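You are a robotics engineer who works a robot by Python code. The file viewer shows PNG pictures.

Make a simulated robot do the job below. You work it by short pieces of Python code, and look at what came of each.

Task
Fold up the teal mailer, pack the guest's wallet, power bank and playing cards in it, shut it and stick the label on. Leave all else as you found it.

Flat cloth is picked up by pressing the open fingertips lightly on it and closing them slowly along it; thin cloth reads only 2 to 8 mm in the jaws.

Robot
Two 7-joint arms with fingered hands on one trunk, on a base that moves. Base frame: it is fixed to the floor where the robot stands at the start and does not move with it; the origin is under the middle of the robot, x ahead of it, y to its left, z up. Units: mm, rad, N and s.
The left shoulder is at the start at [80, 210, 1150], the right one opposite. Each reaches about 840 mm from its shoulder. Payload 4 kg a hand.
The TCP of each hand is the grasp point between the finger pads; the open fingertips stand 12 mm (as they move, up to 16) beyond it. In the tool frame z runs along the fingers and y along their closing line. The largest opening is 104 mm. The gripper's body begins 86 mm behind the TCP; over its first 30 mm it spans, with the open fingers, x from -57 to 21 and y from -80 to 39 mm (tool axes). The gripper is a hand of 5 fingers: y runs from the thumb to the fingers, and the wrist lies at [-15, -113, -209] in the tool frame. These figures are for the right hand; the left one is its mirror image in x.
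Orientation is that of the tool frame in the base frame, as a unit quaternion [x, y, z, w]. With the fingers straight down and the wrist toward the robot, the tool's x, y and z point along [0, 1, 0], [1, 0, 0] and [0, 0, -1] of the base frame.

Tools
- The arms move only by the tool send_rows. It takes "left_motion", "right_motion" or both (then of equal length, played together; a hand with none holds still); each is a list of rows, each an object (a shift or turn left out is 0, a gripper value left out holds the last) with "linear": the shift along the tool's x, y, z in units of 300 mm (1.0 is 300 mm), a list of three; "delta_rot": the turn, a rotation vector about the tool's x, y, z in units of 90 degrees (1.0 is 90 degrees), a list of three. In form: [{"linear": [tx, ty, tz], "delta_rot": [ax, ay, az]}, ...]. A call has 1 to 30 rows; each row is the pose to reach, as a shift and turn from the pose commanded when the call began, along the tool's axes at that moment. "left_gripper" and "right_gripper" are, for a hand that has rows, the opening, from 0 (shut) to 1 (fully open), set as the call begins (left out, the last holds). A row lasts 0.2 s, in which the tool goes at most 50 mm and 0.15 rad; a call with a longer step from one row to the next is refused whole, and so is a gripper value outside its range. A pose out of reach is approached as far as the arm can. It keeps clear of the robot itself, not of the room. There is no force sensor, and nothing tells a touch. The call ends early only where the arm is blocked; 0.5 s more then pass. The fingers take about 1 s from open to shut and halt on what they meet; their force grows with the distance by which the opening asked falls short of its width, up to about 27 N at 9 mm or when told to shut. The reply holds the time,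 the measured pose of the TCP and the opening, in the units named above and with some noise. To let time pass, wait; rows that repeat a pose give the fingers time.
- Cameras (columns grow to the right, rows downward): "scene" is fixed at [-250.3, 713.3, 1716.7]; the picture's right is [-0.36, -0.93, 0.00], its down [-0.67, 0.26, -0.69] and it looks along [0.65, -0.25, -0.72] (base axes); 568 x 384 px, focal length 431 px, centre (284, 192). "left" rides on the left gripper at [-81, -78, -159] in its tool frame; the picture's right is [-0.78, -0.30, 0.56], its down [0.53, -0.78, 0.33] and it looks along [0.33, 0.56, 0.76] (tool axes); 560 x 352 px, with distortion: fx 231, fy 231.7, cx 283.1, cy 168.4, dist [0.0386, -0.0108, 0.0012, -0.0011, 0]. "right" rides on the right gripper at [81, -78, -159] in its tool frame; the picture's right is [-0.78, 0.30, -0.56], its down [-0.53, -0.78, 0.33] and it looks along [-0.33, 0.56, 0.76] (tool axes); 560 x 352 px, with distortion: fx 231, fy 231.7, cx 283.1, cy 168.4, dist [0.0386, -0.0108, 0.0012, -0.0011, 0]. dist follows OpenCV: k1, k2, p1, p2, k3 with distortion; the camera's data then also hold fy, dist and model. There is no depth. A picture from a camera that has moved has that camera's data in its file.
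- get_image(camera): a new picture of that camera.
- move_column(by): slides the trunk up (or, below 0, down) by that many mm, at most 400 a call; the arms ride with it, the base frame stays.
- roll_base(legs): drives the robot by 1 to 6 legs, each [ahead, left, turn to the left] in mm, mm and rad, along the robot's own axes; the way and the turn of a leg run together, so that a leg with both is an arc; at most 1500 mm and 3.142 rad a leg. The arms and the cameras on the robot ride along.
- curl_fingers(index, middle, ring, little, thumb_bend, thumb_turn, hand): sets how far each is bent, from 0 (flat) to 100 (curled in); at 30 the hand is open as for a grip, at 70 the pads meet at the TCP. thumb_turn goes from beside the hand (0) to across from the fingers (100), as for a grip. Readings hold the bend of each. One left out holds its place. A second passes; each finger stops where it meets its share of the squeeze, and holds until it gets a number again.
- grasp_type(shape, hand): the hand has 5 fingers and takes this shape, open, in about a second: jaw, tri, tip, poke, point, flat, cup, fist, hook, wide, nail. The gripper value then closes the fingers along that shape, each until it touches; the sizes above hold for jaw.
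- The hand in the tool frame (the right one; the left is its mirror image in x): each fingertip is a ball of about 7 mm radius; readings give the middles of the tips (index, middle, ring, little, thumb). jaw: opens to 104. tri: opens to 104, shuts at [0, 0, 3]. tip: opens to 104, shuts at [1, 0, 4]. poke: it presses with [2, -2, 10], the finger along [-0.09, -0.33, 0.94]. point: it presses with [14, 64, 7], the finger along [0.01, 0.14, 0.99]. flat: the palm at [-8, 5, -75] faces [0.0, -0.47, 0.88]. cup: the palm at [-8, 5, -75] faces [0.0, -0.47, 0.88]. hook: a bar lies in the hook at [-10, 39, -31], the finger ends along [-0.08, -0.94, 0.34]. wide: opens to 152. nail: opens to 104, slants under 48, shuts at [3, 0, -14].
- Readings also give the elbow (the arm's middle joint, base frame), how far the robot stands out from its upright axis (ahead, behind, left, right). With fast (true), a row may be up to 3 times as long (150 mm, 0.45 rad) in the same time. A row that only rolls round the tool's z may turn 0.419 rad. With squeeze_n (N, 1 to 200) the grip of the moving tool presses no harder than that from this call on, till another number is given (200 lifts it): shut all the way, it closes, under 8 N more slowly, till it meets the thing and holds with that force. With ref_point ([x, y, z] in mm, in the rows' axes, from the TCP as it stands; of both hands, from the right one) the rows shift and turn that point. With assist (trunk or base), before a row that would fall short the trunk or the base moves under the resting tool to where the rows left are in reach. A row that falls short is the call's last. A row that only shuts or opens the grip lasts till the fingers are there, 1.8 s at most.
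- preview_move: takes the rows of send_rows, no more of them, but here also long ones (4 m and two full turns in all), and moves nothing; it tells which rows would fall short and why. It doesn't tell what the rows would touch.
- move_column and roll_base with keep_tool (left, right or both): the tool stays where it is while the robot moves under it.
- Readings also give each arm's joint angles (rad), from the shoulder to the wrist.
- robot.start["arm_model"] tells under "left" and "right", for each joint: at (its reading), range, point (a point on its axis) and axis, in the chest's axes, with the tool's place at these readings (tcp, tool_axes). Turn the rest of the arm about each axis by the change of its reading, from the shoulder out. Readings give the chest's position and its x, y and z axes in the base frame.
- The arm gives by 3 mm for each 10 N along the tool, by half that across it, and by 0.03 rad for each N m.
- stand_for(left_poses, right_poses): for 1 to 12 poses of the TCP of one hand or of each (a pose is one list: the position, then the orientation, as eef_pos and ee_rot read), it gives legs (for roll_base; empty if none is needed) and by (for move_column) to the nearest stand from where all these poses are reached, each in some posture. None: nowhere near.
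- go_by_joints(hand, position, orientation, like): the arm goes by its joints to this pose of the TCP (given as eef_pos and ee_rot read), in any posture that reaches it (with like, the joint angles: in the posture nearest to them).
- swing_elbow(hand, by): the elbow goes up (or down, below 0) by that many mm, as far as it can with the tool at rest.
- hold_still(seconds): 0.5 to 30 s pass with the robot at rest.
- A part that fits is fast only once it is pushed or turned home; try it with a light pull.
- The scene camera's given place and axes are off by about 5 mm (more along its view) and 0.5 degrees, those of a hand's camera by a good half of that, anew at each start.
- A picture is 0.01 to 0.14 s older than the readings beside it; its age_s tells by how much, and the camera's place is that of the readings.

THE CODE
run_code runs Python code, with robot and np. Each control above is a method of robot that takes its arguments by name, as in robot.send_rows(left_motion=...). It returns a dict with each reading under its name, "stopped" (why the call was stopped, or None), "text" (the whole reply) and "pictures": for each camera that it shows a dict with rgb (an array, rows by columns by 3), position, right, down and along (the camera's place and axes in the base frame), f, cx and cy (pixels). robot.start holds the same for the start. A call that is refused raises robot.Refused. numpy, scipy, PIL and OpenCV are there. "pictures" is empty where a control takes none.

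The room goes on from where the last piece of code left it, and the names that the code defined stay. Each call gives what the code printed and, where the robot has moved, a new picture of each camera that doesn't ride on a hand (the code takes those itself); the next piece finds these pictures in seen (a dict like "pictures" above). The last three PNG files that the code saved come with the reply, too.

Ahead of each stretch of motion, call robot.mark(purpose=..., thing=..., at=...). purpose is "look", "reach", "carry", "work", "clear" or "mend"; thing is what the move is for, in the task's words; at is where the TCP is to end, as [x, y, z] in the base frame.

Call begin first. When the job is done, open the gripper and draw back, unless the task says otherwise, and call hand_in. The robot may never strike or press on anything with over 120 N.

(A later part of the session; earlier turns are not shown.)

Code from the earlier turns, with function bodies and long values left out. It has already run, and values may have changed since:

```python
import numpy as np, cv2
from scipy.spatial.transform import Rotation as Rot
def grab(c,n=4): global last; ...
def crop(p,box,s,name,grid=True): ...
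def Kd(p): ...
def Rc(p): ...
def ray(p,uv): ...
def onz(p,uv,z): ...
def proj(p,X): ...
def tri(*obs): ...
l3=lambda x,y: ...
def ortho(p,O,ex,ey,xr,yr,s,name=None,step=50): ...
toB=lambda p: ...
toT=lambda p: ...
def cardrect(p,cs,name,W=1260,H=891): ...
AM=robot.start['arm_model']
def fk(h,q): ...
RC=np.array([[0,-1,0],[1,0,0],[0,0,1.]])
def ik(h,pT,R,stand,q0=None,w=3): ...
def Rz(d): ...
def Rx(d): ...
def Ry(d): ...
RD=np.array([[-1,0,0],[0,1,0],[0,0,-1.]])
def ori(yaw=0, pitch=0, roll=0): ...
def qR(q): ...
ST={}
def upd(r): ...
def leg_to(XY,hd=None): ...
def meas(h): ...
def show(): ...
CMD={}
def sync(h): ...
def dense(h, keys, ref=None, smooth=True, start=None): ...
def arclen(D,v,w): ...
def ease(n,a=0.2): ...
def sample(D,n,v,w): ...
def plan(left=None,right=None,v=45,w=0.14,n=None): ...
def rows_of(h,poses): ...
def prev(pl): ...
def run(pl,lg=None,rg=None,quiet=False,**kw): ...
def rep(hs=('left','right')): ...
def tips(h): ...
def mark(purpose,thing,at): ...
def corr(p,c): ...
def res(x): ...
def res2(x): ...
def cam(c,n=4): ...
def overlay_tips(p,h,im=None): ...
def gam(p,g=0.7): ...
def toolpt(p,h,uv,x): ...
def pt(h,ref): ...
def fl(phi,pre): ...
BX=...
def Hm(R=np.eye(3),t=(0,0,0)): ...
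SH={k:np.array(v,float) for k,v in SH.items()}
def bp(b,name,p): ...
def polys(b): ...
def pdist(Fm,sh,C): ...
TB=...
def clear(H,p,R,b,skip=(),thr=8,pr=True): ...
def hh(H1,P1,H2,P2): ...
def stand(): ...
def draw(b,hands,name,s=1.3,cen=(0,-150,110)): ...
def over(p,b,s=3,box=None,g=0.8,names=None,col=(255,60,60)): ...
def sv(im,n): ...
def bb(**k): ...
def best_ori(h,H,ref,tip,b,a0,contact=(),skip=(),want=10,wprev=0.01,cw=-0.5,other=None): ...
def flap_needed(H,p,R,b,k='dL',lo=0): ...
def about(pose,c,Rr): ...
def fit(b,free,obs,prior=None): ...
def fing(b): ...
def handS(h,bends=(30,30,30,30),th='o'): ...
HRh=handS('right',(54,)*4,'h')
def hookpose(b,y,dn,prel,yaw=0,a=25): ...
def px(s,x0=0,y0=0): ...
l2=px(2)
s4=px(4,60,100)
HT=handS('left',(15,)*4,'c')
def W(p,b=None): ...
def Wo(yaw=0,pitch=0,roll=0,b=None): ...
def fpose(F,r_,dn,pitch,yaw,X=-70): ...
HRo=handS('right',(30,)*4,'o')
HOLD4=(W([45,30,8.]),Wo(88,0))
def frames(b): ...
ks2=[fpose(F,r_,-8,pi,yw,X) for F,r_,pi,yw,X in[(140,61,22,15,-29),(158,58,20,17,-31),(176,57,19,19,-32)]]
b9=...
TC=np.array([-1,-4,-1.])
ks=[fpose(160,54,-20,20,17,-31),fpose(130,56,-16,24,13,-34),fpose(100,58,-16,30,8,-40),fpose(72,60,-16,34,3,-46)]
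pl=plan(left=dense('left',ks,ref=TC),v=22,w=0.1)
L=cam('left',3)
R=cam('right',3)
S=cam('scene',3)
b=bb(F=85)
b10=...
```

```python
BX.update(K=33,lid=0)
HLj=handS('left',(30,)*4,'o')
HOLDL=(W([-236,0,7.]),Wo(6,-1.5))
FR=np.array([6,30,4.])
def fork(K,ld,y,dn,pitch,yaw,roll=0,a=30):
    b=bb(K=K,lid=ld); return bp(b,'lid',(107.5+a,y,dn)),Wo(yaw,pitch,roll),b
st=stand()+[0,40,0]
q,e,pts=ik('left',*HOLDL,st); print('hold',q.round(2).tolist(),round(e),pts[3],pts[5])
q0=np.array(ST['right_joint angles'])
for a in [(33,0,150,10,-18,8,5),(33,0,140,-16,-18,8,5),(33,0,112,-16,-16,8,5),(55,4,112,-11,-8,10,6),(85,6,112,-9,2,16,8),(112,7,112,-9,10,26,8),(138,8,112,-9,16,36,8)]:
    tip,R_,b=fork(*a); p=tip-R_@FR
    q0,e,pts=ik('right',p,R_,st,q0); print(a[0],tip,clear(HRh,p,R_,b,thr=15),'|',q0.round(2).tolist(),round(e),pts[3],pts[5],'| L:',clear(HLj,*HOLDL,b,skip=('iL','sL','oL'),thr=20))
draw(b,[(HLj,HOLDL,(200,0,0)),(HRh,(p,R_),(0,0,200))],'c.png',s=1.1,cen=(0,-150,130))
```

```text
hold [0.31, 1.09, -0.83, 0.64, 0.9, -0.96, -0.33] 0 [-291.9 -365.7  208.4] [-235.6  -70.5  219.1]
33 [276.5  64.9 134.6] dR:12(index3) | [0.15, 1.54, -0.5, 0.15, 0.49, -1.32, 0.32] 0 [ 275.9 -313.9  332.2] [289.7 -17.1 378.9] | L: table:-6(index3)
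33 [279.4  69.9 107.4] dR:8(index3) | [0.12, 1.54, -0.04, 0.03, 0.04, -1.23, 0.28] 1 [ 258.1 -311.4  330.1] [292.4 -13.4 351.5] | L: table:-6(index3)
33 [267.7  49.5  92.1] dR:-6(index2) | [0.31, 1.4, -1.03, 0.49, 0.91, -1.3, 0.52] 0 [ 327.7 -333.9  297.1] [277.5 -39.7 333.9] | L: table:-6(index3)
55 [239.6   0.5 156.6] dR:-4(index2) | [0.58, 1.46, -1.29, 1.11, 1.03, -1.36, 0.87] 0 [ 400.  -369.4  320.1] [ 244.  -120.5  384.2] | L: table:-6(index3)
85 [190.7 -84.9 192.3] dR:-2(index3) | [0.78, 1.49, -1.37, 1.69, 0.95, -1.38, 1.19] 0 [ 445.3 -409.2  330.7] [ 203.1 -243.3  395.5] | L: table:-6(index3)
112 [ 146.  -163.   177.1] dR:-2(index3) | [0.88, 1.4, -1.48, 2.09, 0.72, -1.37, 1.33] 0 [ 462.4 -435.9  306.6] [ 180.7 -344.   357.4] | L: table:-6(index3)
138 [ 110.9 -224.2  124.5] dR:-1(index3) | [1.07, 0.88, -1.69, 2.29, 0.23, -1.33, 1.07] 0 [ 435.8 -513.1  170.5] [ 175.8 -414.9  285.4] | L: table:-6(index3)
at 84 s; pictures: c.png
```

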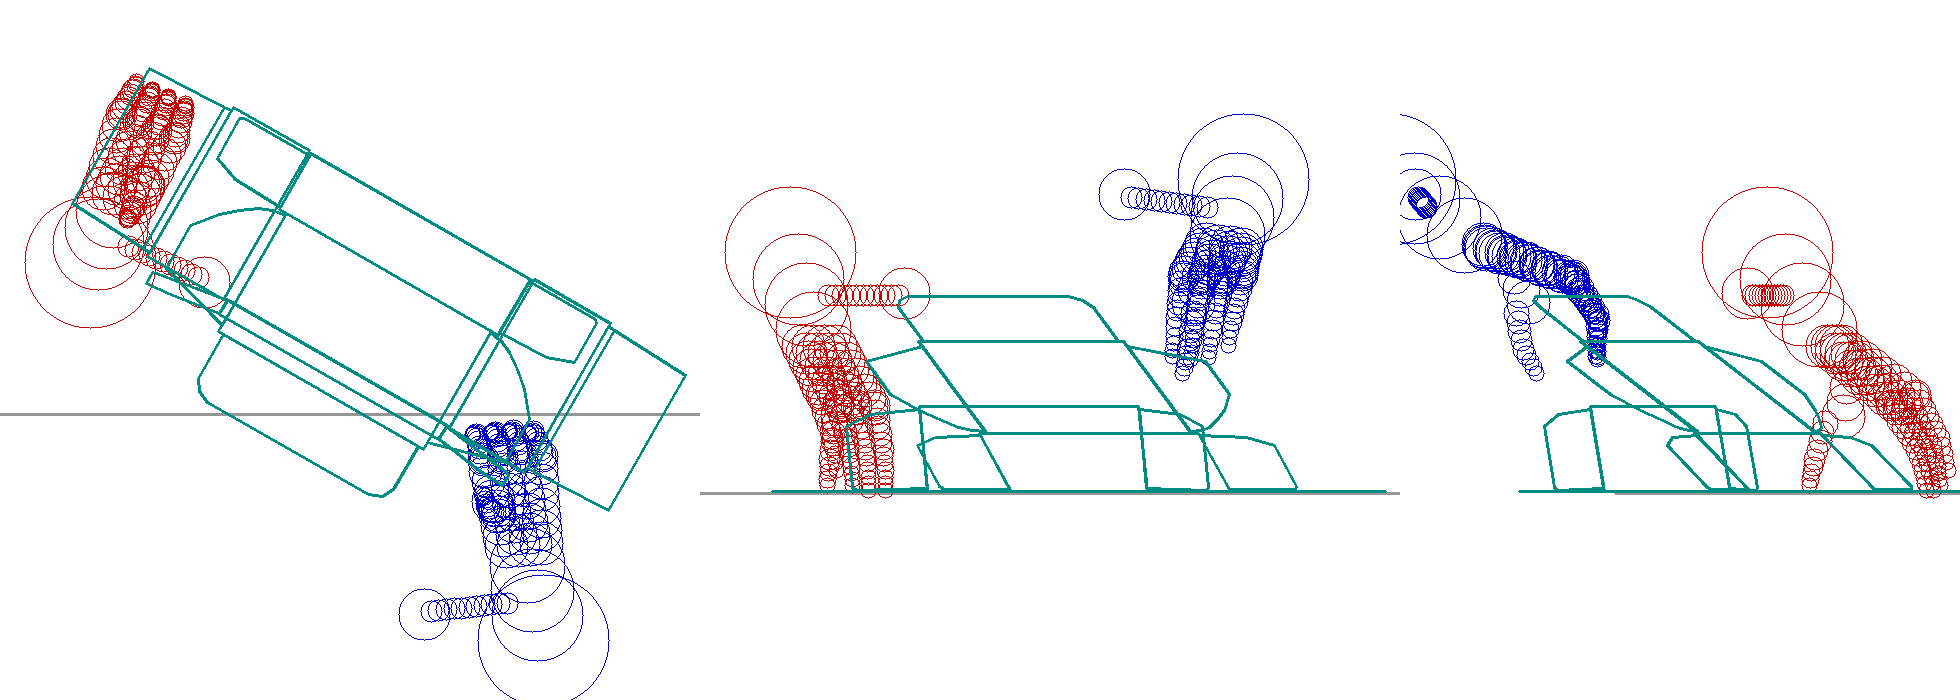

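```python
S=cam('scene',4); L=cam('left',3); Rr=cam('right',3)
sv(over(S,BX,4,(60,100,360,384)),'a.png')
sv(over(L,BX,2),'b.png')
sv(over(Rr,BX,2),'c.png')
show(); print(BX)
```

```text
base [   8.7 -724.3] -0.33 chest z 358.9
left [ -69.1 -168.3   54.4] w 66.4 elb [-341.2 -594.7   97.9] q [1.084, 0.532, -1.564, 1.749, 0.3, -0.501, 0.243]
right [  64.7 -111.    11.3] w 98.2 elb [ 308.4 -420.2  185.7] q [0.298, 0.991, -0.948, 0.941, 1.183, -1.136, -0.754]
{'x': 26.425191476320972, 'y': -95.0738468247903, 'yaw': -29.800870738872586, 'tilt': 0.0, 'F': 79.00464029305746, 'K': 33, 'eFL': -9.24899659488538, 'eFR': -8.473689665761048, 'eKL': 0, 'eKR': 0, 'lid': 0, 'dL': 0, 'dR': 0, 'tuck': 0, 'oL': 0, 'oR': 0, 'sL': 0, 'sR': 0, 'iL': 0, 'iR': 0, 'tb': 0, 'rl': 0, 'z': 0}
at 84 s; pictures: a.png, b.png, c.png
```

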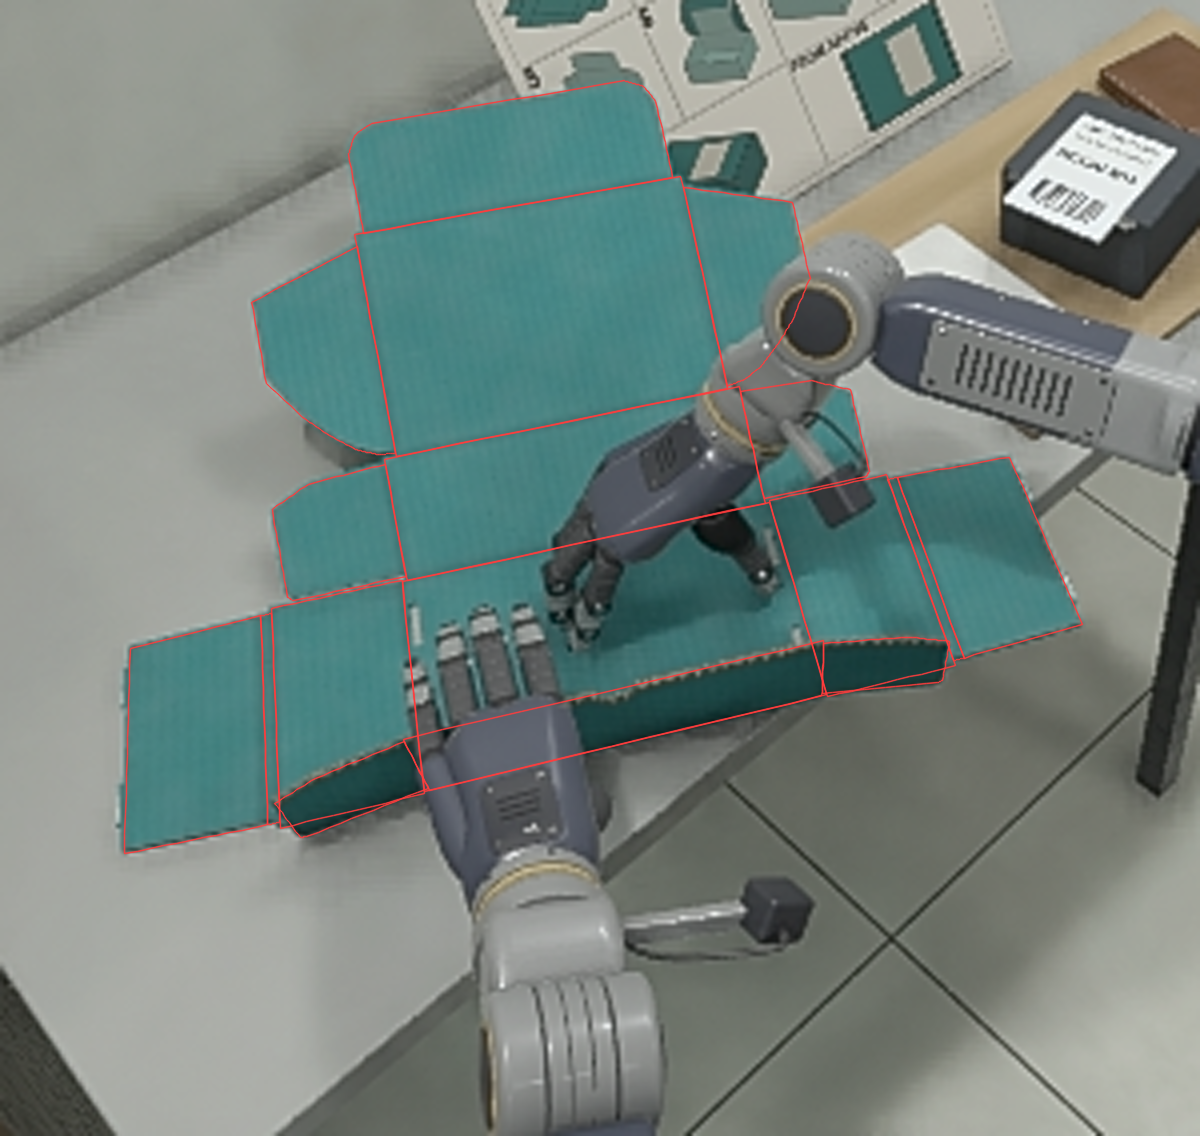

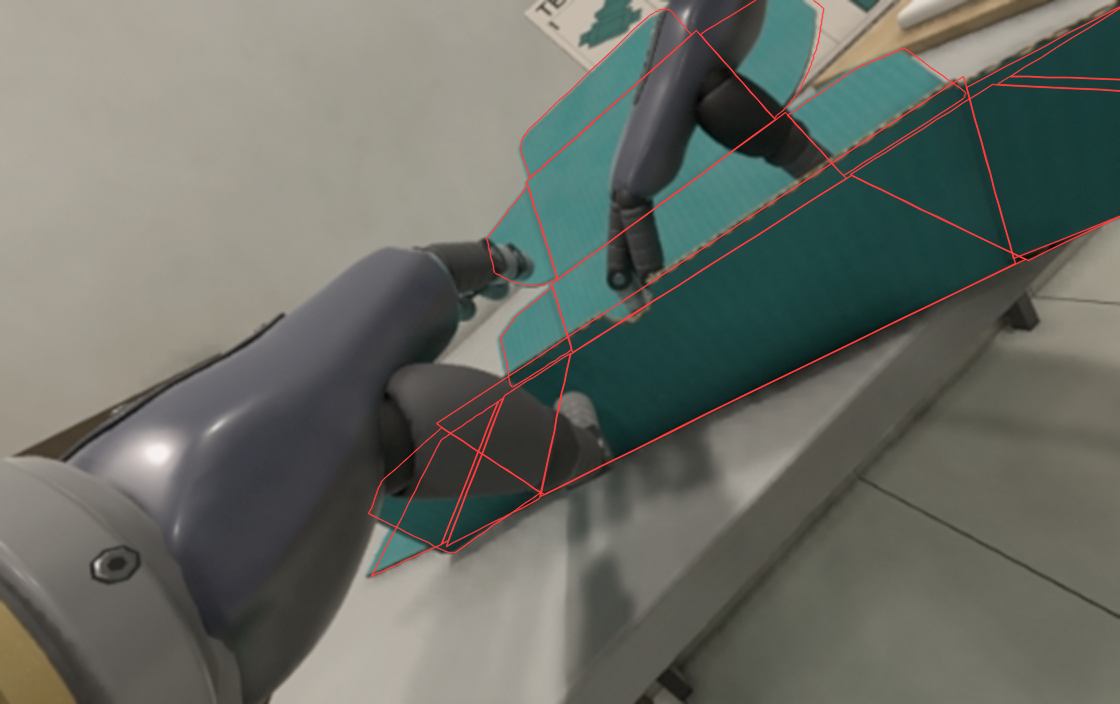

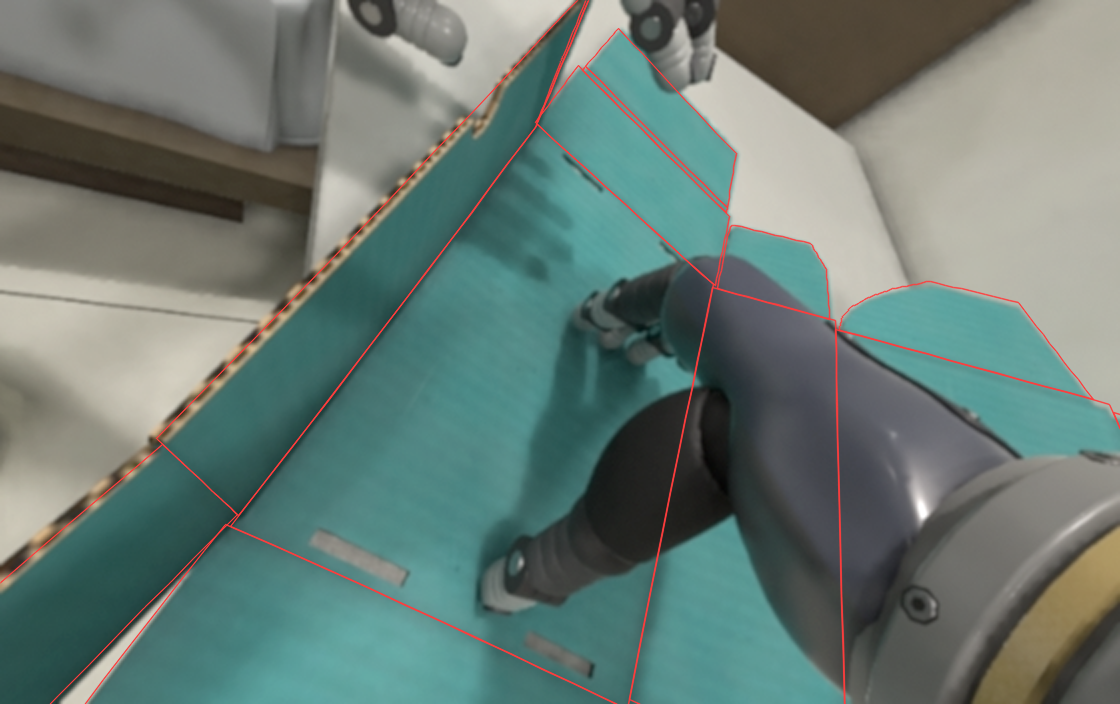

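```python
print(TB); print({k:np.round(v,1).tolist() for k,v in SH.items()}); print(RC); print(AM['right']['range']); print(AM['left']['range']); print(stand()); print(ST.keys())
```

```text
{'o': [(-45, -55), (-55, -22), (-60, 2)], 'h': [(-32, -55), (-35, -22), (-28.5, 2.7)], 'c': [(-24, -54), (-20, -20), (-8, 3)], 'n': [(-46, -62), (-52, -31), (-28, -15)], 'w': [(-55, -65), (-72, -38), (-84, -14)]}
{'floor': [[-118.0, -76.5], [118.0, -76.5], [118.0, 76.5], [-118.0, 76.5]], 'F': [[-115.0, 0.0], [115.0, 0.0], [115.0, 79.0], [-115.0, 79.0]], 'K': [[-115.0, 0.0], [115.0, 0.0], [115.0, 79.0], [-115.0, 79.0]], 'eFL': [[0.0, 3.0], [69.0, 3.0], [72.0, 6.0], [72.0, 62.0], [48.0, 73.0], [0.0, 75.5]], 'eFR': [[-0.0, 75.5], [-48.0, 73.0], [-72.0, 62.0], [-72.0, 6.0], [-69.0, 3.0], [-0.0, 3.0]], 'eKR': [[0.0, 3.0], [69.0, 3.0], [72.0, 6.0], [72.0, 62.0], [48.0, 73.0], [0.0, 75.5]], 'eKL': [[-0.0, 75.5], [-48.0, 73.0], [-72.0, 62.0], [-72.0, 6.0], [-69.0, 3.0], [-0.0, 3.0]], 'lid': [[-107.5, 0.0], [107.5, 0.0], [107.5, 149.0], [-107.5, 149.0]], 'tuck': [[-102.0, 0.0], [102.0, 0.0], [102.0, 55.0], [96.0, 67.0], [84.0, 73.0], [-84.0, 73.0], [-96.0, 67.0], [-102.0, 55.0]], 'dR': [[0.0, 2.0], [12.0, 4.0], [24.0, 10.0], [38.0, 22.0], [52.0, 37.0], [70.0, 63.0], [70.0, 117.0], [0.0, 141.0]], 'dL': [[0.0, 141.0], [-70.0, 117.0], [-70.0, 63.0], [-52.0, 37.0], [-38.0, 22.0], [-24.0, 10.0], [-12.0, 4.0], [0.0, 2.0]], 'oL': [[-78.0, 0.0], [78.0, 0.0], [78.0, 79.5], [-78.0, 79.5]], 'sL': [[-74.0, 0.0], [74.0, 0.0], [74.0, 6.5], [-74.0, 6.5]], 'iL': [[-74.0, 0.0], [74.0, 0.0], [70.5, 77.0], [-70.5, 77.0]], 'oR': [[-78.0, 0.0], [78.0, 0.0], [78.0, 79.5], [-78.0, 79.5]], 'sR': [[-74.0, 0.0], [74.0, 0.0], [74.0, 6.5], [-74.0, 6.5]], 'iR': [[-74.0, 0.0], [74.0, 0.0], [70.5, 77.0], [-70.5, 77.0]]}
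[[ 0. -1.  0.]
 [ 1.  0.  0.]
 [ 0.  0.  1.]]
[[-1.8675, 1.8675], [-1.15192, 2.16421], [-2.56563, 2.56563], [0.03491, 2.56563], [-2.86234, 2.86234], [-2.00713, 2.00713], [-3.00197, 3.00197]]
[[-1.8675, 1.8675], [-1.15192, 2.16421], [-2.56563, 2.56563], [0.03491, 2.56563], [-2.86234, 2.86234], [-2.00713, 2.00713], [-3.00197, 3.00197]]
[  11.4 -726.1  358.9]
dict_keys(['stopped', 't', 'left_eef_pos', 'left_ee_rot', 'left_width', 'left_shape', 'left_bend', 'left_fingertips', 'left_joint angles', 'left_elbow', 'right_eef_pos', 'right_ee_rot', 'right_width', 'right_shape', 'right_bend', 'right_fingertips', 'right_joint angles', 'right_elbow', 'trunk travel left (down, up)', 'robot x, y, heading', 'stands out', 'chest position', 'chest axes', 'arm_model', "left joints allow a turn about the tool's z of", "right joints allow a turn about the tool's z of", 'cut short'])
at 84 s; pictures: none, as the robot has not moved
```

```python
np.set_printoptions(precision=1,suppress=True,linewidth=160)
FR=np.array([6,30,4.])
KP=[(33,0,150,10,-18,8,5),(33,0,140,-16,-18,8,5),(33,0,112,-16,-16,8,5),(55,4,112,-11,-8,10,6),(85,6,112,-9,2,16,8),(112,7,112,-9,10,26,8),(138,8,112,-9,16,36,8)]
for k in KP:
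    t,R,b=fork(*k); print(k,t,t-R@FR)
def ikq(h,poses,st,q0=None):
    for nm,(p,R) in poses:
        q,e,pts=ik(h,p,R,st,q0); q0=q
        print('  ',nm,'err %.0f'%e,np.round(q,2).tolist(),'elb',pts[3].round(0),'wr',pts[5].round(0),'d %.0f'%np.linalg.norm(pts[5]-pts[1]))
side=[('lift0',(W([255,-20,-70]),Wo(60,90))),('lift45',(W([215,0,40]),Wo(80,70))),('up',(W([130,0,90]),Wo(90,50))),('over',(W([95,0,72]),Wo(90,20))),('pinch',(W([115,0,35]),Wo(90,0)))]
for st in ([11,-675,359],[60,-670,359],[60,-660,330]):
    print(st)
    ikq('right',[(k[0],(fork(*k)[0]-fork(*k)[1]@FR,fork(*k)[1])) for k in (KP[0],KP[2],KP[4],KP[6])]+side,np.array(st),ST['right_joint angles'])
    ikq('left',[('hold',(W([-236,0,7.]),Wo(6,-1.5))),('floor',(W([-40,0,7.]),Wo(-45,0))),('floor',(W([-40,0,7.]),Wo(0,0)))],np.array(st),ST['left_joint angles'])
```

```text
(33, 0, 150, 10, -18, 8, 5) [276.5  64.9 134.6] [273.   36.9 147.1]
(33, 0, 140, -16, -18, 8, 5) [279.4  69.9 107.4] [275.8  41.9 119.9]
(33, 0, 112, -16, -16, 8, 5) [267.7  49.5  92.1] [263.9  21.2 103.7]
(55, 4, 112, -11, -8, 10, 6) [239.6   0.5 156.6] [236.2 -29.2 164. ]
(85, 6, 112, -9, 2, 16, 8) [190.7 -84.9 192.3] [ 189.7 -115.7  194.4]
(112, 7, 112, -9, 10, 26, 8) [ 146.  -163.   177.1] [ 149.7 -193.5  175. ]
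(138, 8, 112, -9, 16, 36, 8) [ 110.9 -224.2  124.5] [ 119.5 -253.4  119.2]
[11, -675, 359]
   33 err 0 [0.25, 1.5, -0.92, 0.33, 0.87, -1.37, 0.41] elb [ 310. -312.  327.] wr [290. -17. 379.] d 585
   33 err 0 [0.37, 1.39, -1.12, 0.6, 0.97, -1.31, 0.57] elb [ 345. -330.  297.] wr [278. -40. 334.] d 561
   85 err 0 [0.8, 1.5, -1.38, 1.74, 0.95, -1.39, 1.21] elb [ 450. -403.  333.] wr [ 203. -243.  395.] d 356
   138 err 0 [1.08, 0.95, -1.76, 2.32, 0.22, -1.33, 1.16] elb [ 448. -498.  189.] wr [ 176. -415.  285.] d 202
   lift0 err 45 [1.14, 0.61, -2.57, 0.71, -2.06, -1.78, 3.0] elb [ 395. -529.  123.] wr [ 327. -433. -154.] d 549
   lift45 err 52 [1.18, 1.18, -2.57, 1.44, -2.05, -1.22, 3.0] elb [ 489. -500.  262.] wr [ 356. -377.   21.] d 425
   up err 47 [0.83, 1.61, -2.57, 1.68, -1.65, -0.93, 3.0] elb [ 450. -405.  389.] wr [ 310. -314.  139.] d 370
   over err 0 [0.91, 1.38, -1.85, 1.53, -0.97, 0.45, 2.2] elb [ 467. -432.  309.] wr [ 271. -218.  230.] d 404
   pinch err 0 [0.76, 0.94, -1.27, 1.47, -1.92, 1.19, 2.61] elb [ 399. -437.  178.] wr [ 232. -196.  244.] d 418
   hold err 0 [0.36, 1.06, -0.89, 0.73, 0.91, -0.97, -0.28] elb [-304. -363.  203.] wr [-236.  -70.  219.] d 546
   floor err 0 [0.22, 1.06, -1.04, 0.84, 1.36, -1.15, -0.94] elb [-272. -351.  203.] wr [-122.  -90.  216.] d 532
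   floor err 0 [0.3, 0.91, -1.12, 1.21, 0.67, -1.05, 0.23] elb [-284. -380.  170.] wr [ -78. -166.  216.] d 470
[60, -670, 359]
   33 err 0 [0.22, 1.49, -1.04, 0.44, 0.96, -1.39, 0.56] elb [ 354. -305.  326.] wr [290. -16. 379.] d 577
   33 err 0 [0.32, 1.39, -1.18, 0.67, 0.99, -1.33, 0.7] elb [ 381. -320.  298.] wr [278. -40. 334.] d 553
   85 err 0 [0.67, 1.53, -1.41, 1.74, 0.94, -1.44, 1.34] elb [ 471. -369.  344.] wr [ 203. -243.  395.] d 357
   138 err 0 [-0.59, 0.08, 0.1, 2.28, -0.23, -1.45, 0.36] elb [ 267. -590.   59.] wr [ 176. -415.  285.] d 214
   lift0 err 0 [0.99, 0.18, -0.98, 0.43, -0.33, 1.79, 0.39] elb [ 316. -581.   62.] wr [ 356. -413. -183.] d 578
   lift45 err 0 [0.65, 0.03, -0.17, 1.3, -1.23, 1.45, 1.27] elb [ 266. -603.   59.] wr [ 403. -341.    5.] d 454
   up err 0 [0.94, 0.32, -0.9, 1.53, -1.46, 1.09, 1.78] elb [ 346. -556.   71.] wr [ 349. -263.  138.] d 405
   over err 0 [0.69, 0.66, -1.02, 1.57, -1.97, 1.08, 2.47] elb [ 396. -467.  117.] wr [ 271. -218.  230.] d 396
   pinch err 0 [0.59, 0.82, -1.11, 1.49, -2.11, 1.26, 2.68] elb [ 404. -424.  149.] wr [ 232. -196.  244.] d 415
   hold err 0 [0.45, 1.07, -0.9, 0.72, 0.98, -0.99, -0.39] elb [-276. -368.  204.] wr [-236.  -70.  219.] d 547
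   floor err 0 [0.36, 1.05, -1.1, 0.9, 1.41, -1.19, -1.0] elb [-257. -359.  203.] wr [-122.  -90.  216.] d 523
   floor err 0 [0.45, 0.89, -1.16, 1.29, 0.72, -1.06, 0.14] elb [-266. -395.  165.] wr [ -78. -166.  216.] d 455
[60, -660, 330]
   33 err 0 [0.27, 1.54, -1.13, 0.53, 1.05, -1.44, 0.6] elb [ 369. -299.  313.] wr [290. -16. 379.] d 568
   33 err 0 [0.37, 1.45, -1.24, 0.76, 1.06, -1.38, 0.75] elb [ 395. -312.  287.] wr [278. -40. 334.] d 543
   85 err 0 [0.68, 1.6, -1.36, 1.76, 1.01, -1.48, 1.35] elb [ 473. -361.  335.] wr [ 203. -243.  395.] d 352
   138 err 0 [0.7, 1.27, -1.7, 2.34, 0.35, -1.53, 1.57] elb [ 471. -375.  244.] wr [ 176. -415.  285.] d 197
   lift0 err 17 [1.12, 0.61, -2.57, 0.8, -2.1, -1.79, 3.0] elb [ 442. -511.   94.] wr [ 344. -418. -175.] d 536
   lift45 err 29 [1.13, 1.23, -2.57, 1.55, -2.02, -1.2, 3.0] elb [ 536. -469.  246.] wr [ 378. -362.   14.] d 400
   up err 31 [0.77, 1.68, -2.52, 1.77, -1.57, -0.9, 3.0] elb [ 485. -377.  378.] wr [ 324. -298.  137.] d 348
   over err 0 [0.74, 1.68, -2.06, 1.65, -0.45, 0.19, 2.01] elb [ 484. -375.  372.] wr [ 271. -218.  230.] d 378
   pinch err 0 [0.6, 0.86, -1.09, 1.56, -2.09, 1.32, 2.75] elb [ 409. -409.  128.] wr [ 232. -196.  244.] d 398
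   hold err 0 [0.53, 1.1, -0.99, 0.85, 1.02, -1.04, -0.3] elb [-296. -363.  186.] wr [-236.  -70.  219.] d 531
   floor err 0 [0.42, 1.1, -1.16, 1.01, 1.45, -1.21, -0.91] elb [-273. -349.  187.] wr [-122.  -90.  216.] d 506
   floor err 0 [0.5, 0.98, -1.25, 1.38, 0.78, -1.09, 0.23] elb [-285. -376.  158.] wr [ -78. -166.  216.] d 437
at 84 s; pictures: none, as the robot has not moved
```

```python
def ypr(R,b=None):
    M=(Rz(-b['yaw']) if b else np.eye(3))@R@RD.T
    return Rot.from_matrix(M).as_euler('ZYX',degrees=True)[[0,2,1]]
def loc(p,b=None): b=b or BX; return (np.array(p,float)-[b['x'],b['y'],0])@Rz(b['yaw'])
def sweep(H,D,b,n=10,thr=10,skip=()):
    for i in np.linspace(0,len(D[0])-1,n).round().astype(int):
        print('  ',i,loc(D[0][i],b).round(0),clear(H,D[0][i],D[1][i],b,skip=skip,thr=thr))
print(ypr(meas('left')[1],BX),loc(meas('left')[0]),loc(tips('left')), ypr(meas('right')[1],BX))
Hc=handS('left',(15,)*4,'c')
DL=dense('left',[(W([-50,-116,85]),None),(W([-130,-100,135]),Wo(10,15))])
DR=dense('right',[(W([48,5,45]),Wo(86,0)),(W([100,60,170]),Wo(45,-8))])
sweep(Hc,DL,BX); sweep(HRo,DR,BX)
print([hh(Hc,(DL[0][i],DL[1][i]),HRo,(DR[0][i],DR[1][i])) for i in (0,100,200,300,399)])
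pl=plan(left=DL,right=DR); prev(pl)
```

```text
[ 3.8 34.   0.2] [ -46.6 -111.    54.4] [[ -42.3  -50.1  105.4]
 [ -61.6  -43.4  104.2]
 [ -79.6  -51.1  107. ]
 [ -99.4  -73.7  114.3]
 [ -37.  -115.2   60.5]] [92.4  0.8  0.1]
   0 [ -44. -113.   55.] 
   44 [ -46. -114.   71.] 
   89 [ -50. -116.   85.] 
   133 [ -55. -117.   95.] 
   177 [ -62. -117.  104.] 
   222 [ -72. -116.  113.] 
   266 [ -83. -113.  121.] 
   310 [ -97. -109.  128.] 
   355 [-113. -105.  132.] 
   399 [-130. -100.  135.] 
   0 [42.  5.  9.] floor:-4(index3) oR:8(thumb3) table:-2(index3)
   44 [47.  5. 38.] 
   89 [51.  7. 61.] 
   133 [57. 11. 82.] 
   177 [ 62.  15. 102.] 
   222 [ 69.  21. 120.] 
   266 [ 76.  28. 137.] 
   310 [ 84.  37. 151.] 
   355 [ 92.  48. 162.] 
   399 [100.  60. 170.] 
[(57, np.str_('index3'), np.str_('palm')), (69, np.str_('index3'), np.str_('index1')), (97, np.str_('index3'), np.str_('index1')), (145, np.str_('index3'), np.str_('index2')), (162, np.str_('camera'), np.str_('camera'))]
preview 7 rows: every row is in reach
left fingertips at the last pose, as now bent (base frame): [[373.0, 794.0, 1004.0], [377.0, 813.0, 1001.0], [370.0, 831.0, 1006.0], [351.0, 851.0, 1019.0], [295.0, 787.0, 983.0]]
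right fingertips at the last pose, as now bent (base frame): [[474.0, 594.0, 1001.0], [485.0, 581.0, 1000.0], [496.0, 568.0, 1003.0], [505.0, 556.0, 1023.0], [387.0, 515.0, 1019.0]]
at 84 s; pictures: scene
```

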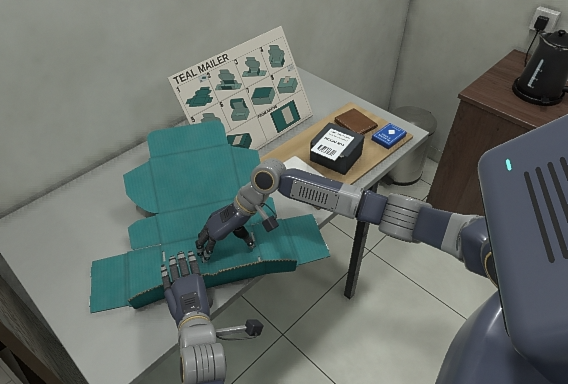

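```python
mark('reach','teal mailer',W([100,60,170]))
run(pl)
upd(robot.grasp_type(shape='jaw',hand='left'))
r=upd(robot.roll_base(legs=[leg_to((10,-675))])); print(r['stopped'])
sync('left'); sync('right'); show()
S=cam('scene',4); L=cam('left',3); Rr=cam('right',3)
sv(over(S,BX,4,(60,100,360,384)),'a.png')
sv(over(L,BX,2),'b.png')
sv(over(Rr,BX,2),'c.png')
```

```text
>> ["left joints allow a turn about the tool's z of: [2.793, -1.745]", "right joints allow a turn about the tool's z of: [1.745, -1.222]"]
left at [-135.1 -115.9  136.2] err [1.  1.3 1.2] rot err deg [ 0.1  0.2 -0.2] w 66.4 elb [-389.5 -480.3  202. ] q [0.77, 1.04, -1.21, 1.62, 0.74, -1.03, 0.34]
right at [143.9 -92.2 172.4] err [0.9 0.5 2.4] rot err deg [-0.  -0.2 -0.2] w 98.2 elb [ 335.7 -389.5  260.3] q [0.36, 1.27, -0.91, 1.16, 0.83, -1.52, 0.27]
None
base [  15.9 -681.2] 0.42 chest z 360.1
left [-138.1  -66.6  135.6] w 98.4 elb [-390.2 -434.7  200.3] q [0.773, 1.038, -1.213, 1.623, 0.74, -1.031, 0.335]
right [142.2 -41.8 172.4] w 98.2 elb [ 336.9 -339.9  256.1] q [0.365, 1.272, -0.904, 1.166, 0.838, -1.522, 0.271]
at 88 s; pictures: scene, a.png, b.png, c.png
```

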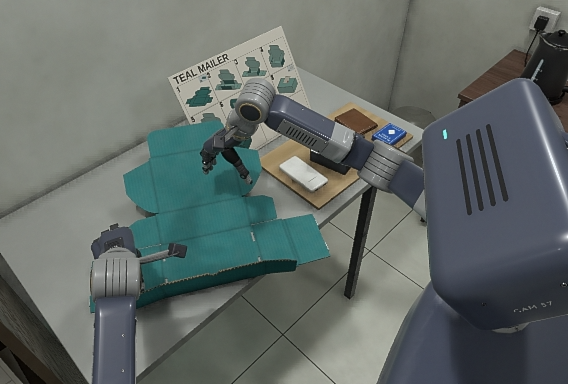

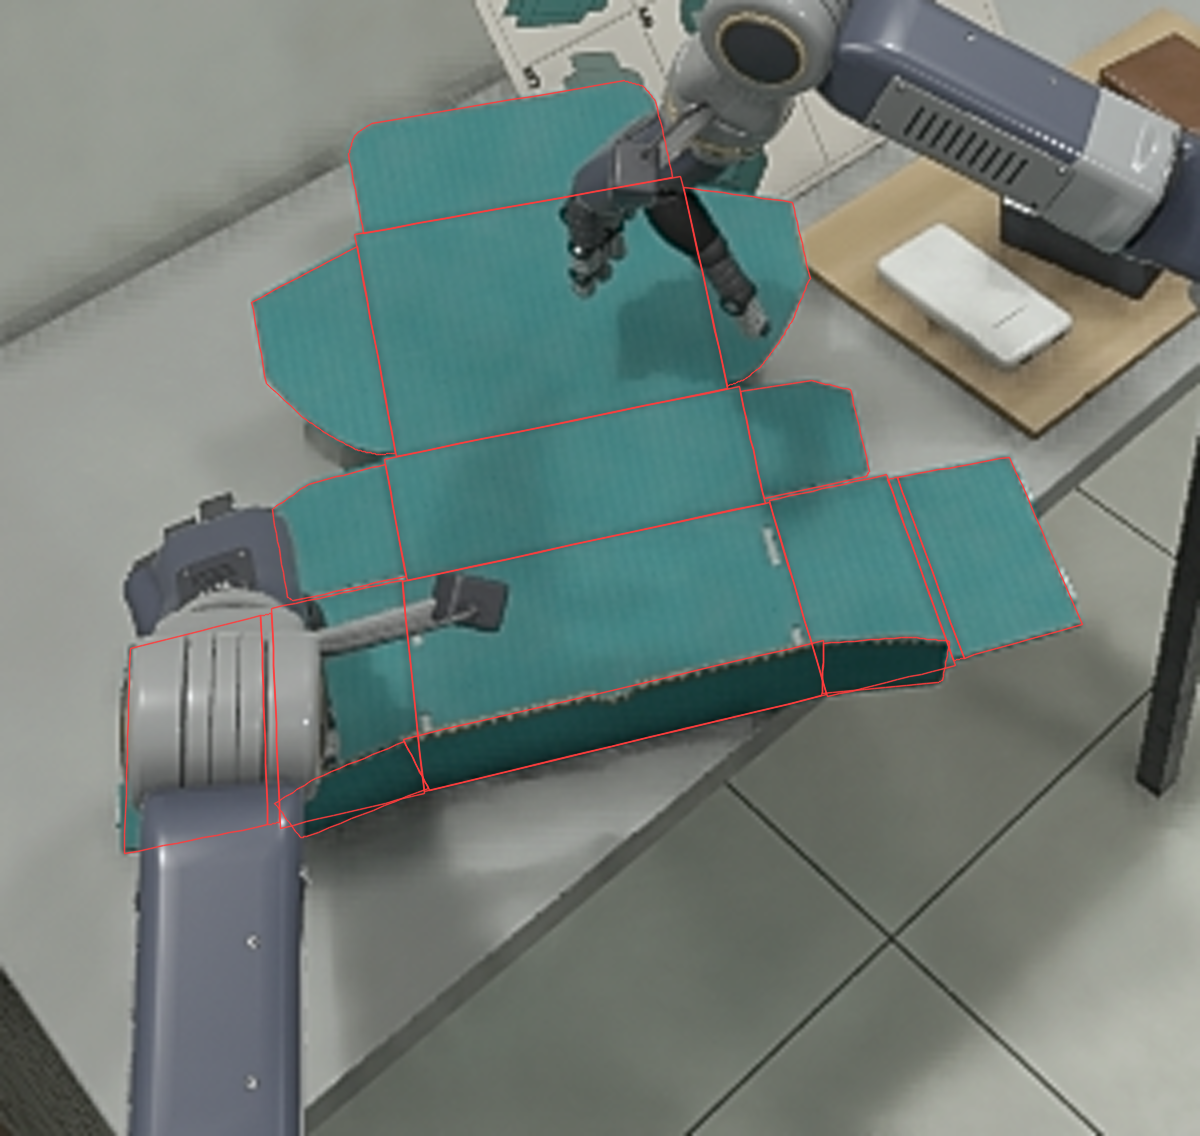

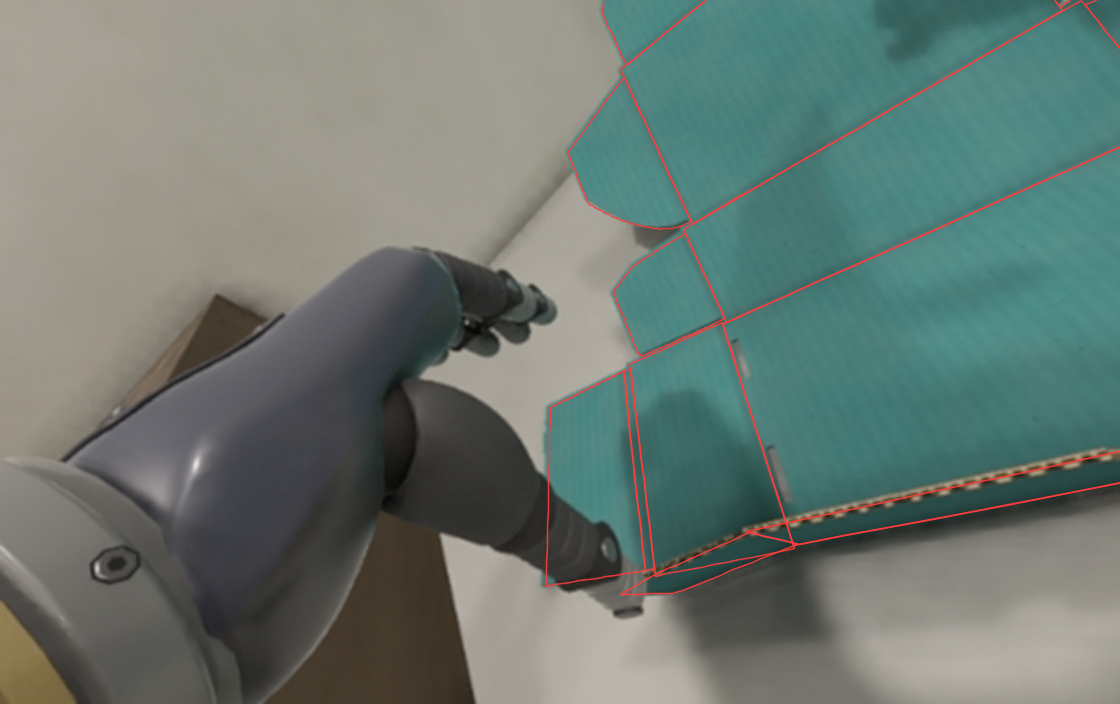

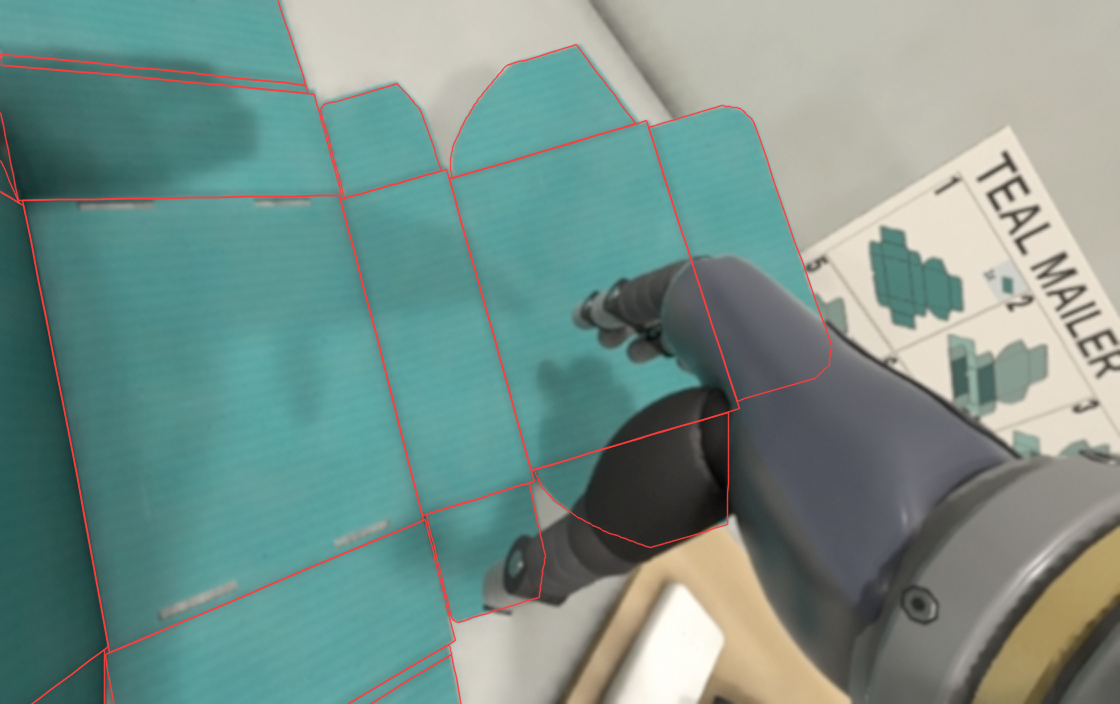

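```python
HOLDL=(W([-236,0,7.]),Wo(6,-1.5))
DL=dense('left',[(W([-215,-12,85]),Wo(7,3)),(W([-236,0,30.]),HOLDL[1]),(W([-236,0,16.]),HOLDL[1])])
sweep(HLj,DL,BX,n=8)
KP=[(33,0,146,26,-10,8,5),(33,0,146,-6,-12,8,5),(33,0,132,-17,-14,8,5),(33,0,112,-15,-15,8,5),(55,4,112,-11,-8,10,6),(85,6,112,-9,2,16,8),(112,7,112,-9,10,26,8),(138,8,112,-9,16,36,8)]
DR=dense('right',[fork(*k)[:2] for k in KP[:4]],ref=FR)
sweep(HRh,DR,BX,n=24)
pl=plan(left=DL,right=DR); prev(pl)
for k in KP[3:]:
    t,R,b=fork(*k); print(k,clear(HRh,t-R@FR,R,b,thr=10),'| L:',clear(HLj,*HOLDL,b,thr=25,skip=('iL','sL','oL')))
```

```text
0 [-157.  -57.  136.] 
   57 [-175.  -42.  126.] 
   114 [-192.  -29.  113.] 
   171 [-206.  -18.   98.] 
   228 [-217.  -11.   82.] 
   285 [-228.   -4.   62.] 
   342 [-235.   -0.   39.] 
   399 [-236.    0.   16.] iL:1(index3) table:3(index3)
   0 [ 74. 104. 172.] 
   17 [ 83. 112. 172.] 
   35 [ 91. 120. 172.] 
   52 [ 99. 127. 172.] 
   69 [105. 135. 172.] 
   87 [112. 143. 171.] 
   104 [118. 150. 170.] 
   121 [123. 157. 170.] 
   139 [128. 165. 169.] 
   156 [132. 172. 168.] 
   173 [136. 179. 167.] 
   191 [139. 186. 165.] 
   208 [142. 192. 164.] 
   226 [144. 199. 162.] 
   243 [146. 205. 161.] 
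   260 [147. 211. 159.] 
   278 [148. 218. 157.] 
   295 [148. 224. 154.] 
   312 [149. 231. 148.] 
   330 [148. 239. 136.] dR:8(index3)
   347 [148. 241. 126.] dR:5(index3)
   364 [148. 237. 115.] dR:4(index3)
   382 [148. 230. 108.] dR:1(index2)
   399 [148. 218. 104.] dR:-7(index2)
preview 8 rows: every row is in reach
left fingertips at the last pose, as now bent (base frame): [[465.0, 886.0, 853.0], [466.0, 903.0, 852.0], [467.0, 919.0, 856.0], [464.0, 935.0, 876.0], [347.0, 891.0, 858.0]]
right fingertips at the last pose, as now bent (base frame): [[642.0, 499.0, 928.0], [642.0, 482.0, 925.0], [644.0, 465.0, 927.0], [647.0, 448.0, 946.0], [528.0, 485.0, 960.0]]
(33, 0, 112, -15, -15, 8, 5) dR:-7(index2) | L: table:-6(index3)
(55, 4, 112, -11, -8, 10, 6) dR:-4(index2) | L: table:-6(index3)
(85, 6, 112, -9, 2, 16, 8) dR:-2(index3) | L: table:-6(index3)
(112, 7, 112, -9, 10, 26, 8) dR:-2(index3) | L: table:-6(index3)
(138, 8, 112, -9, 16, 36, 8) dR:-1(index3) | L: table:-6(index3)
at 88 s; pictures: scene
```

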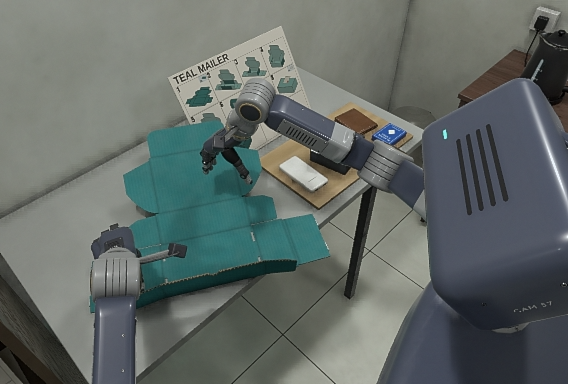

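```python
DL=dense('left',[(W([-215,-12,85]),Wo(7,3)),(W([-236,0,30.]),HOLDL[1]),(W([-236,0,15.]),HOLDL[1])])
DR=dense('right',[fork(*k)[:2] for k in KP[:2]],ref=FR)
mark('reach','teal mailer',DR[0][-1])
run(plan(left=DL,right=DR,v=40),lg=1.0,rg=0.45,quiet=True)
DL=dense('left',[HOLDL]); DR=dense('right',[fork(*k)[:2] for k in KP[2:4]],ref=FR)
run(plan(left=DL,right=DR,v=16))
print(loc(tips('left')),loc(tips('right')))
S=cam('scene',4); L=cam('left',3); Rr=cam('right',3)
sv(over(S,BX,4,(60,100,360,384)),'a.png')
sv(over(L,BX,2),'b.png')
sv(over(Rr,BX,2),'c.png')
```

```text
>> ["left joints allow a turn about the tool's z of: [0.524, -1.571]", "right joints allow a turn about the tool's z of: [0.524, -0.873]"]
  >> ["left joints allow a turn about the tool's z of: [0.524, -1.571]", "right joints allow a turn about the tool's z of: [0.698, -0.873]"]
left at [-177.1   25.3   13.4] err [1.3 3.  6.4] rot err deg [ 0.9 -0.3 -0.3] w 97.2 elb [-326.8 -362.8  226.5] q [0.41, 1.15, -1.15, 0.74, 1.12, -0.89, -0.22]
right at [263.4  21.1 103.2] err [-0.1  0.6 -0.8] rot err deg [ 0.1  0.1 -0.1] w 47.3 elb [ 332.8 -336.3  267.4] q [0.35, 1.29, -0.83, 0.68, 0.69, -1.38, 0.55]
[[-236.1   62.     9.9]
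 [-252.7   60.1   10. ]
 [-269.7   59.7   12. ]
 [-285.1   56.    32.9]
 [-230.5  -56.2   12.9]] [[137.2 246.6  92.1]
 [154.8 247.8  91.1]
 [170.3 251.5  92.6]
 [185.8 259.3 102.8]
 [153.4 188.5 108.3]]
at 93 s; pictures: scene, a.png, b.png, c.png
```

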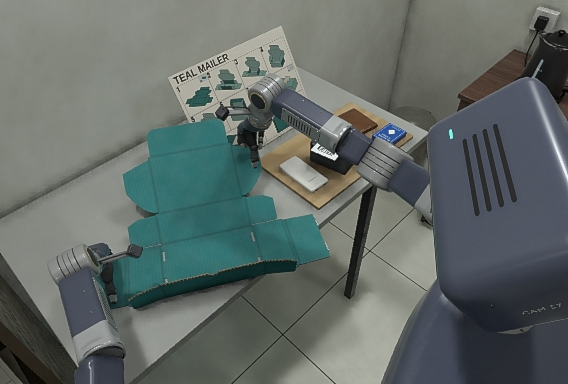

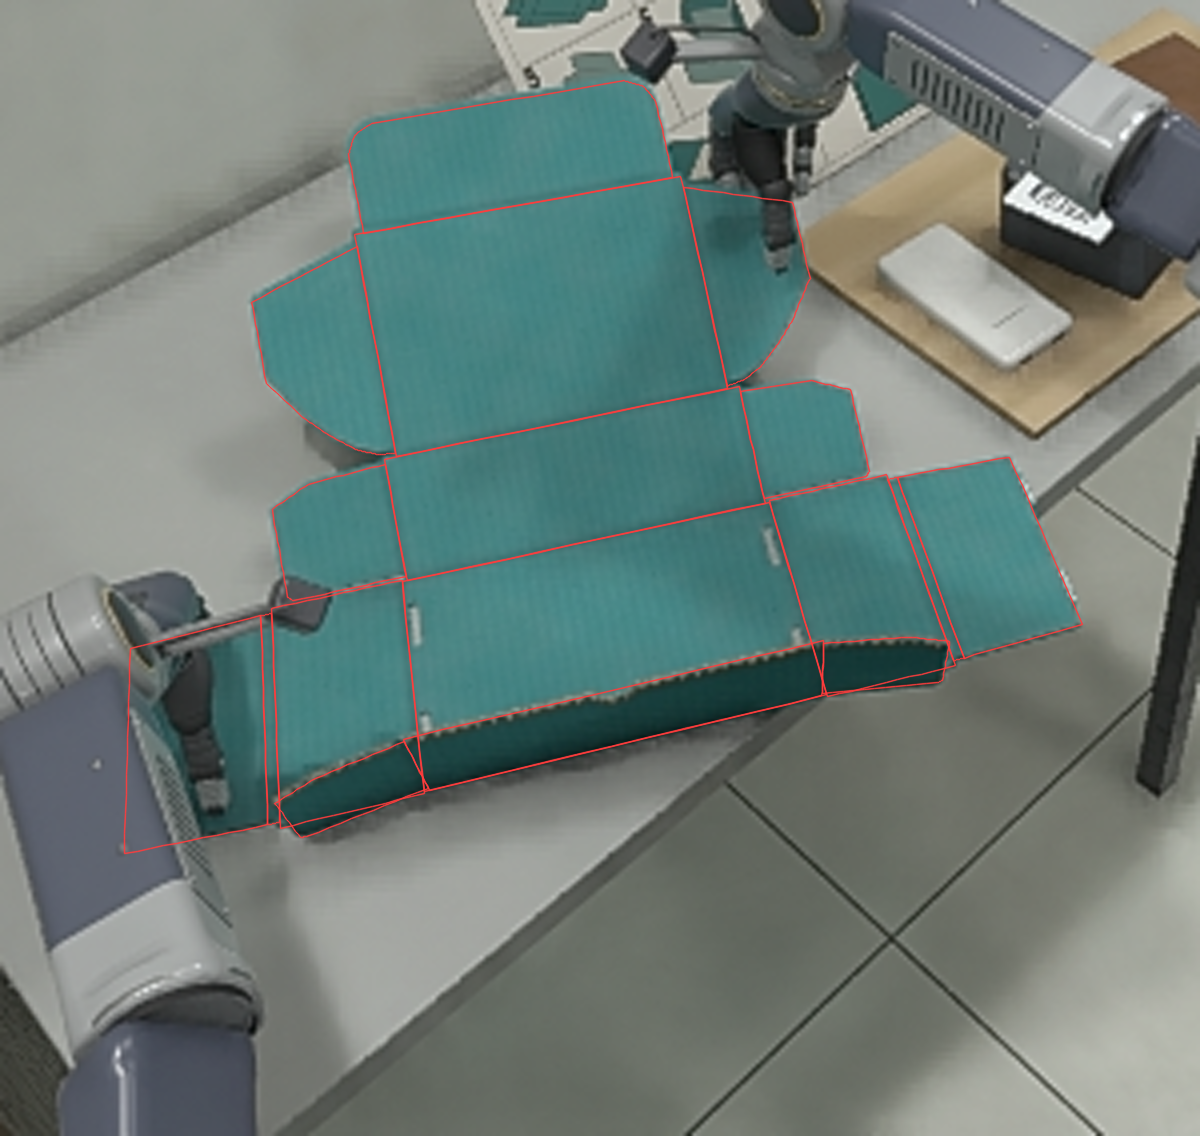

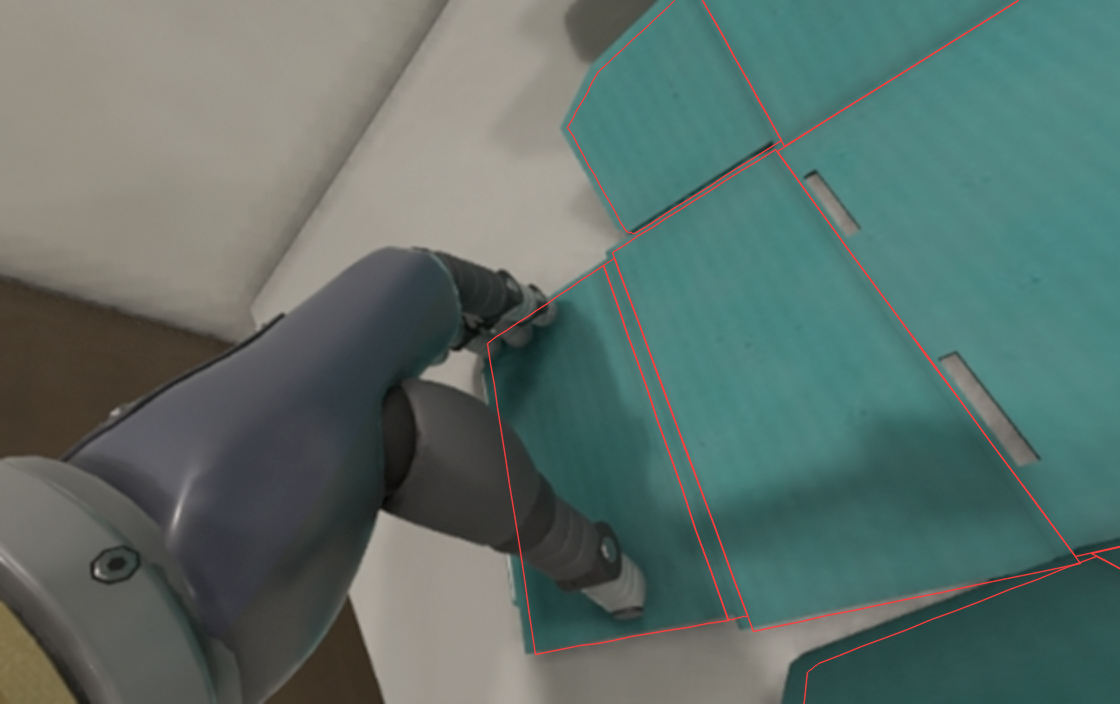

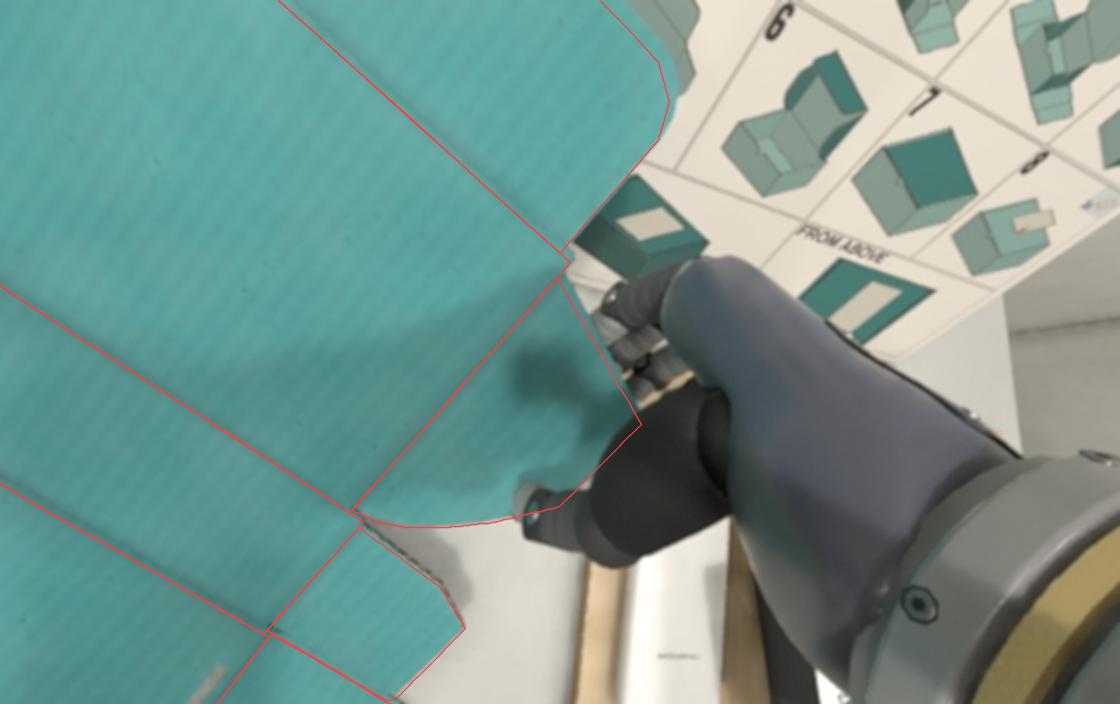

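```python
crop(gam(L,0.7),(260,250,360,330),8,'a.png')
crop(gam(S,0.7),(90,280,135,320),14,'b.png')
DR=dense('right',[fork(*k)[:2] for k in KP[4:]],ref=FR)
pl=plan(right=DR,v=30); prev(pl)
```

```text
preview 14 rows: every row is in reach
right fingertips at the last pose, as now bent (base frame): [[301.0, 528.0, 966.0], [309.0, 513.0, 963.0], [317.0, 499.0, 965.0], [325.0, 483.0, 975.0], [251.0, 495.0, 949.0]]
at 93 s; pictures: scene, a.png, b.png
```

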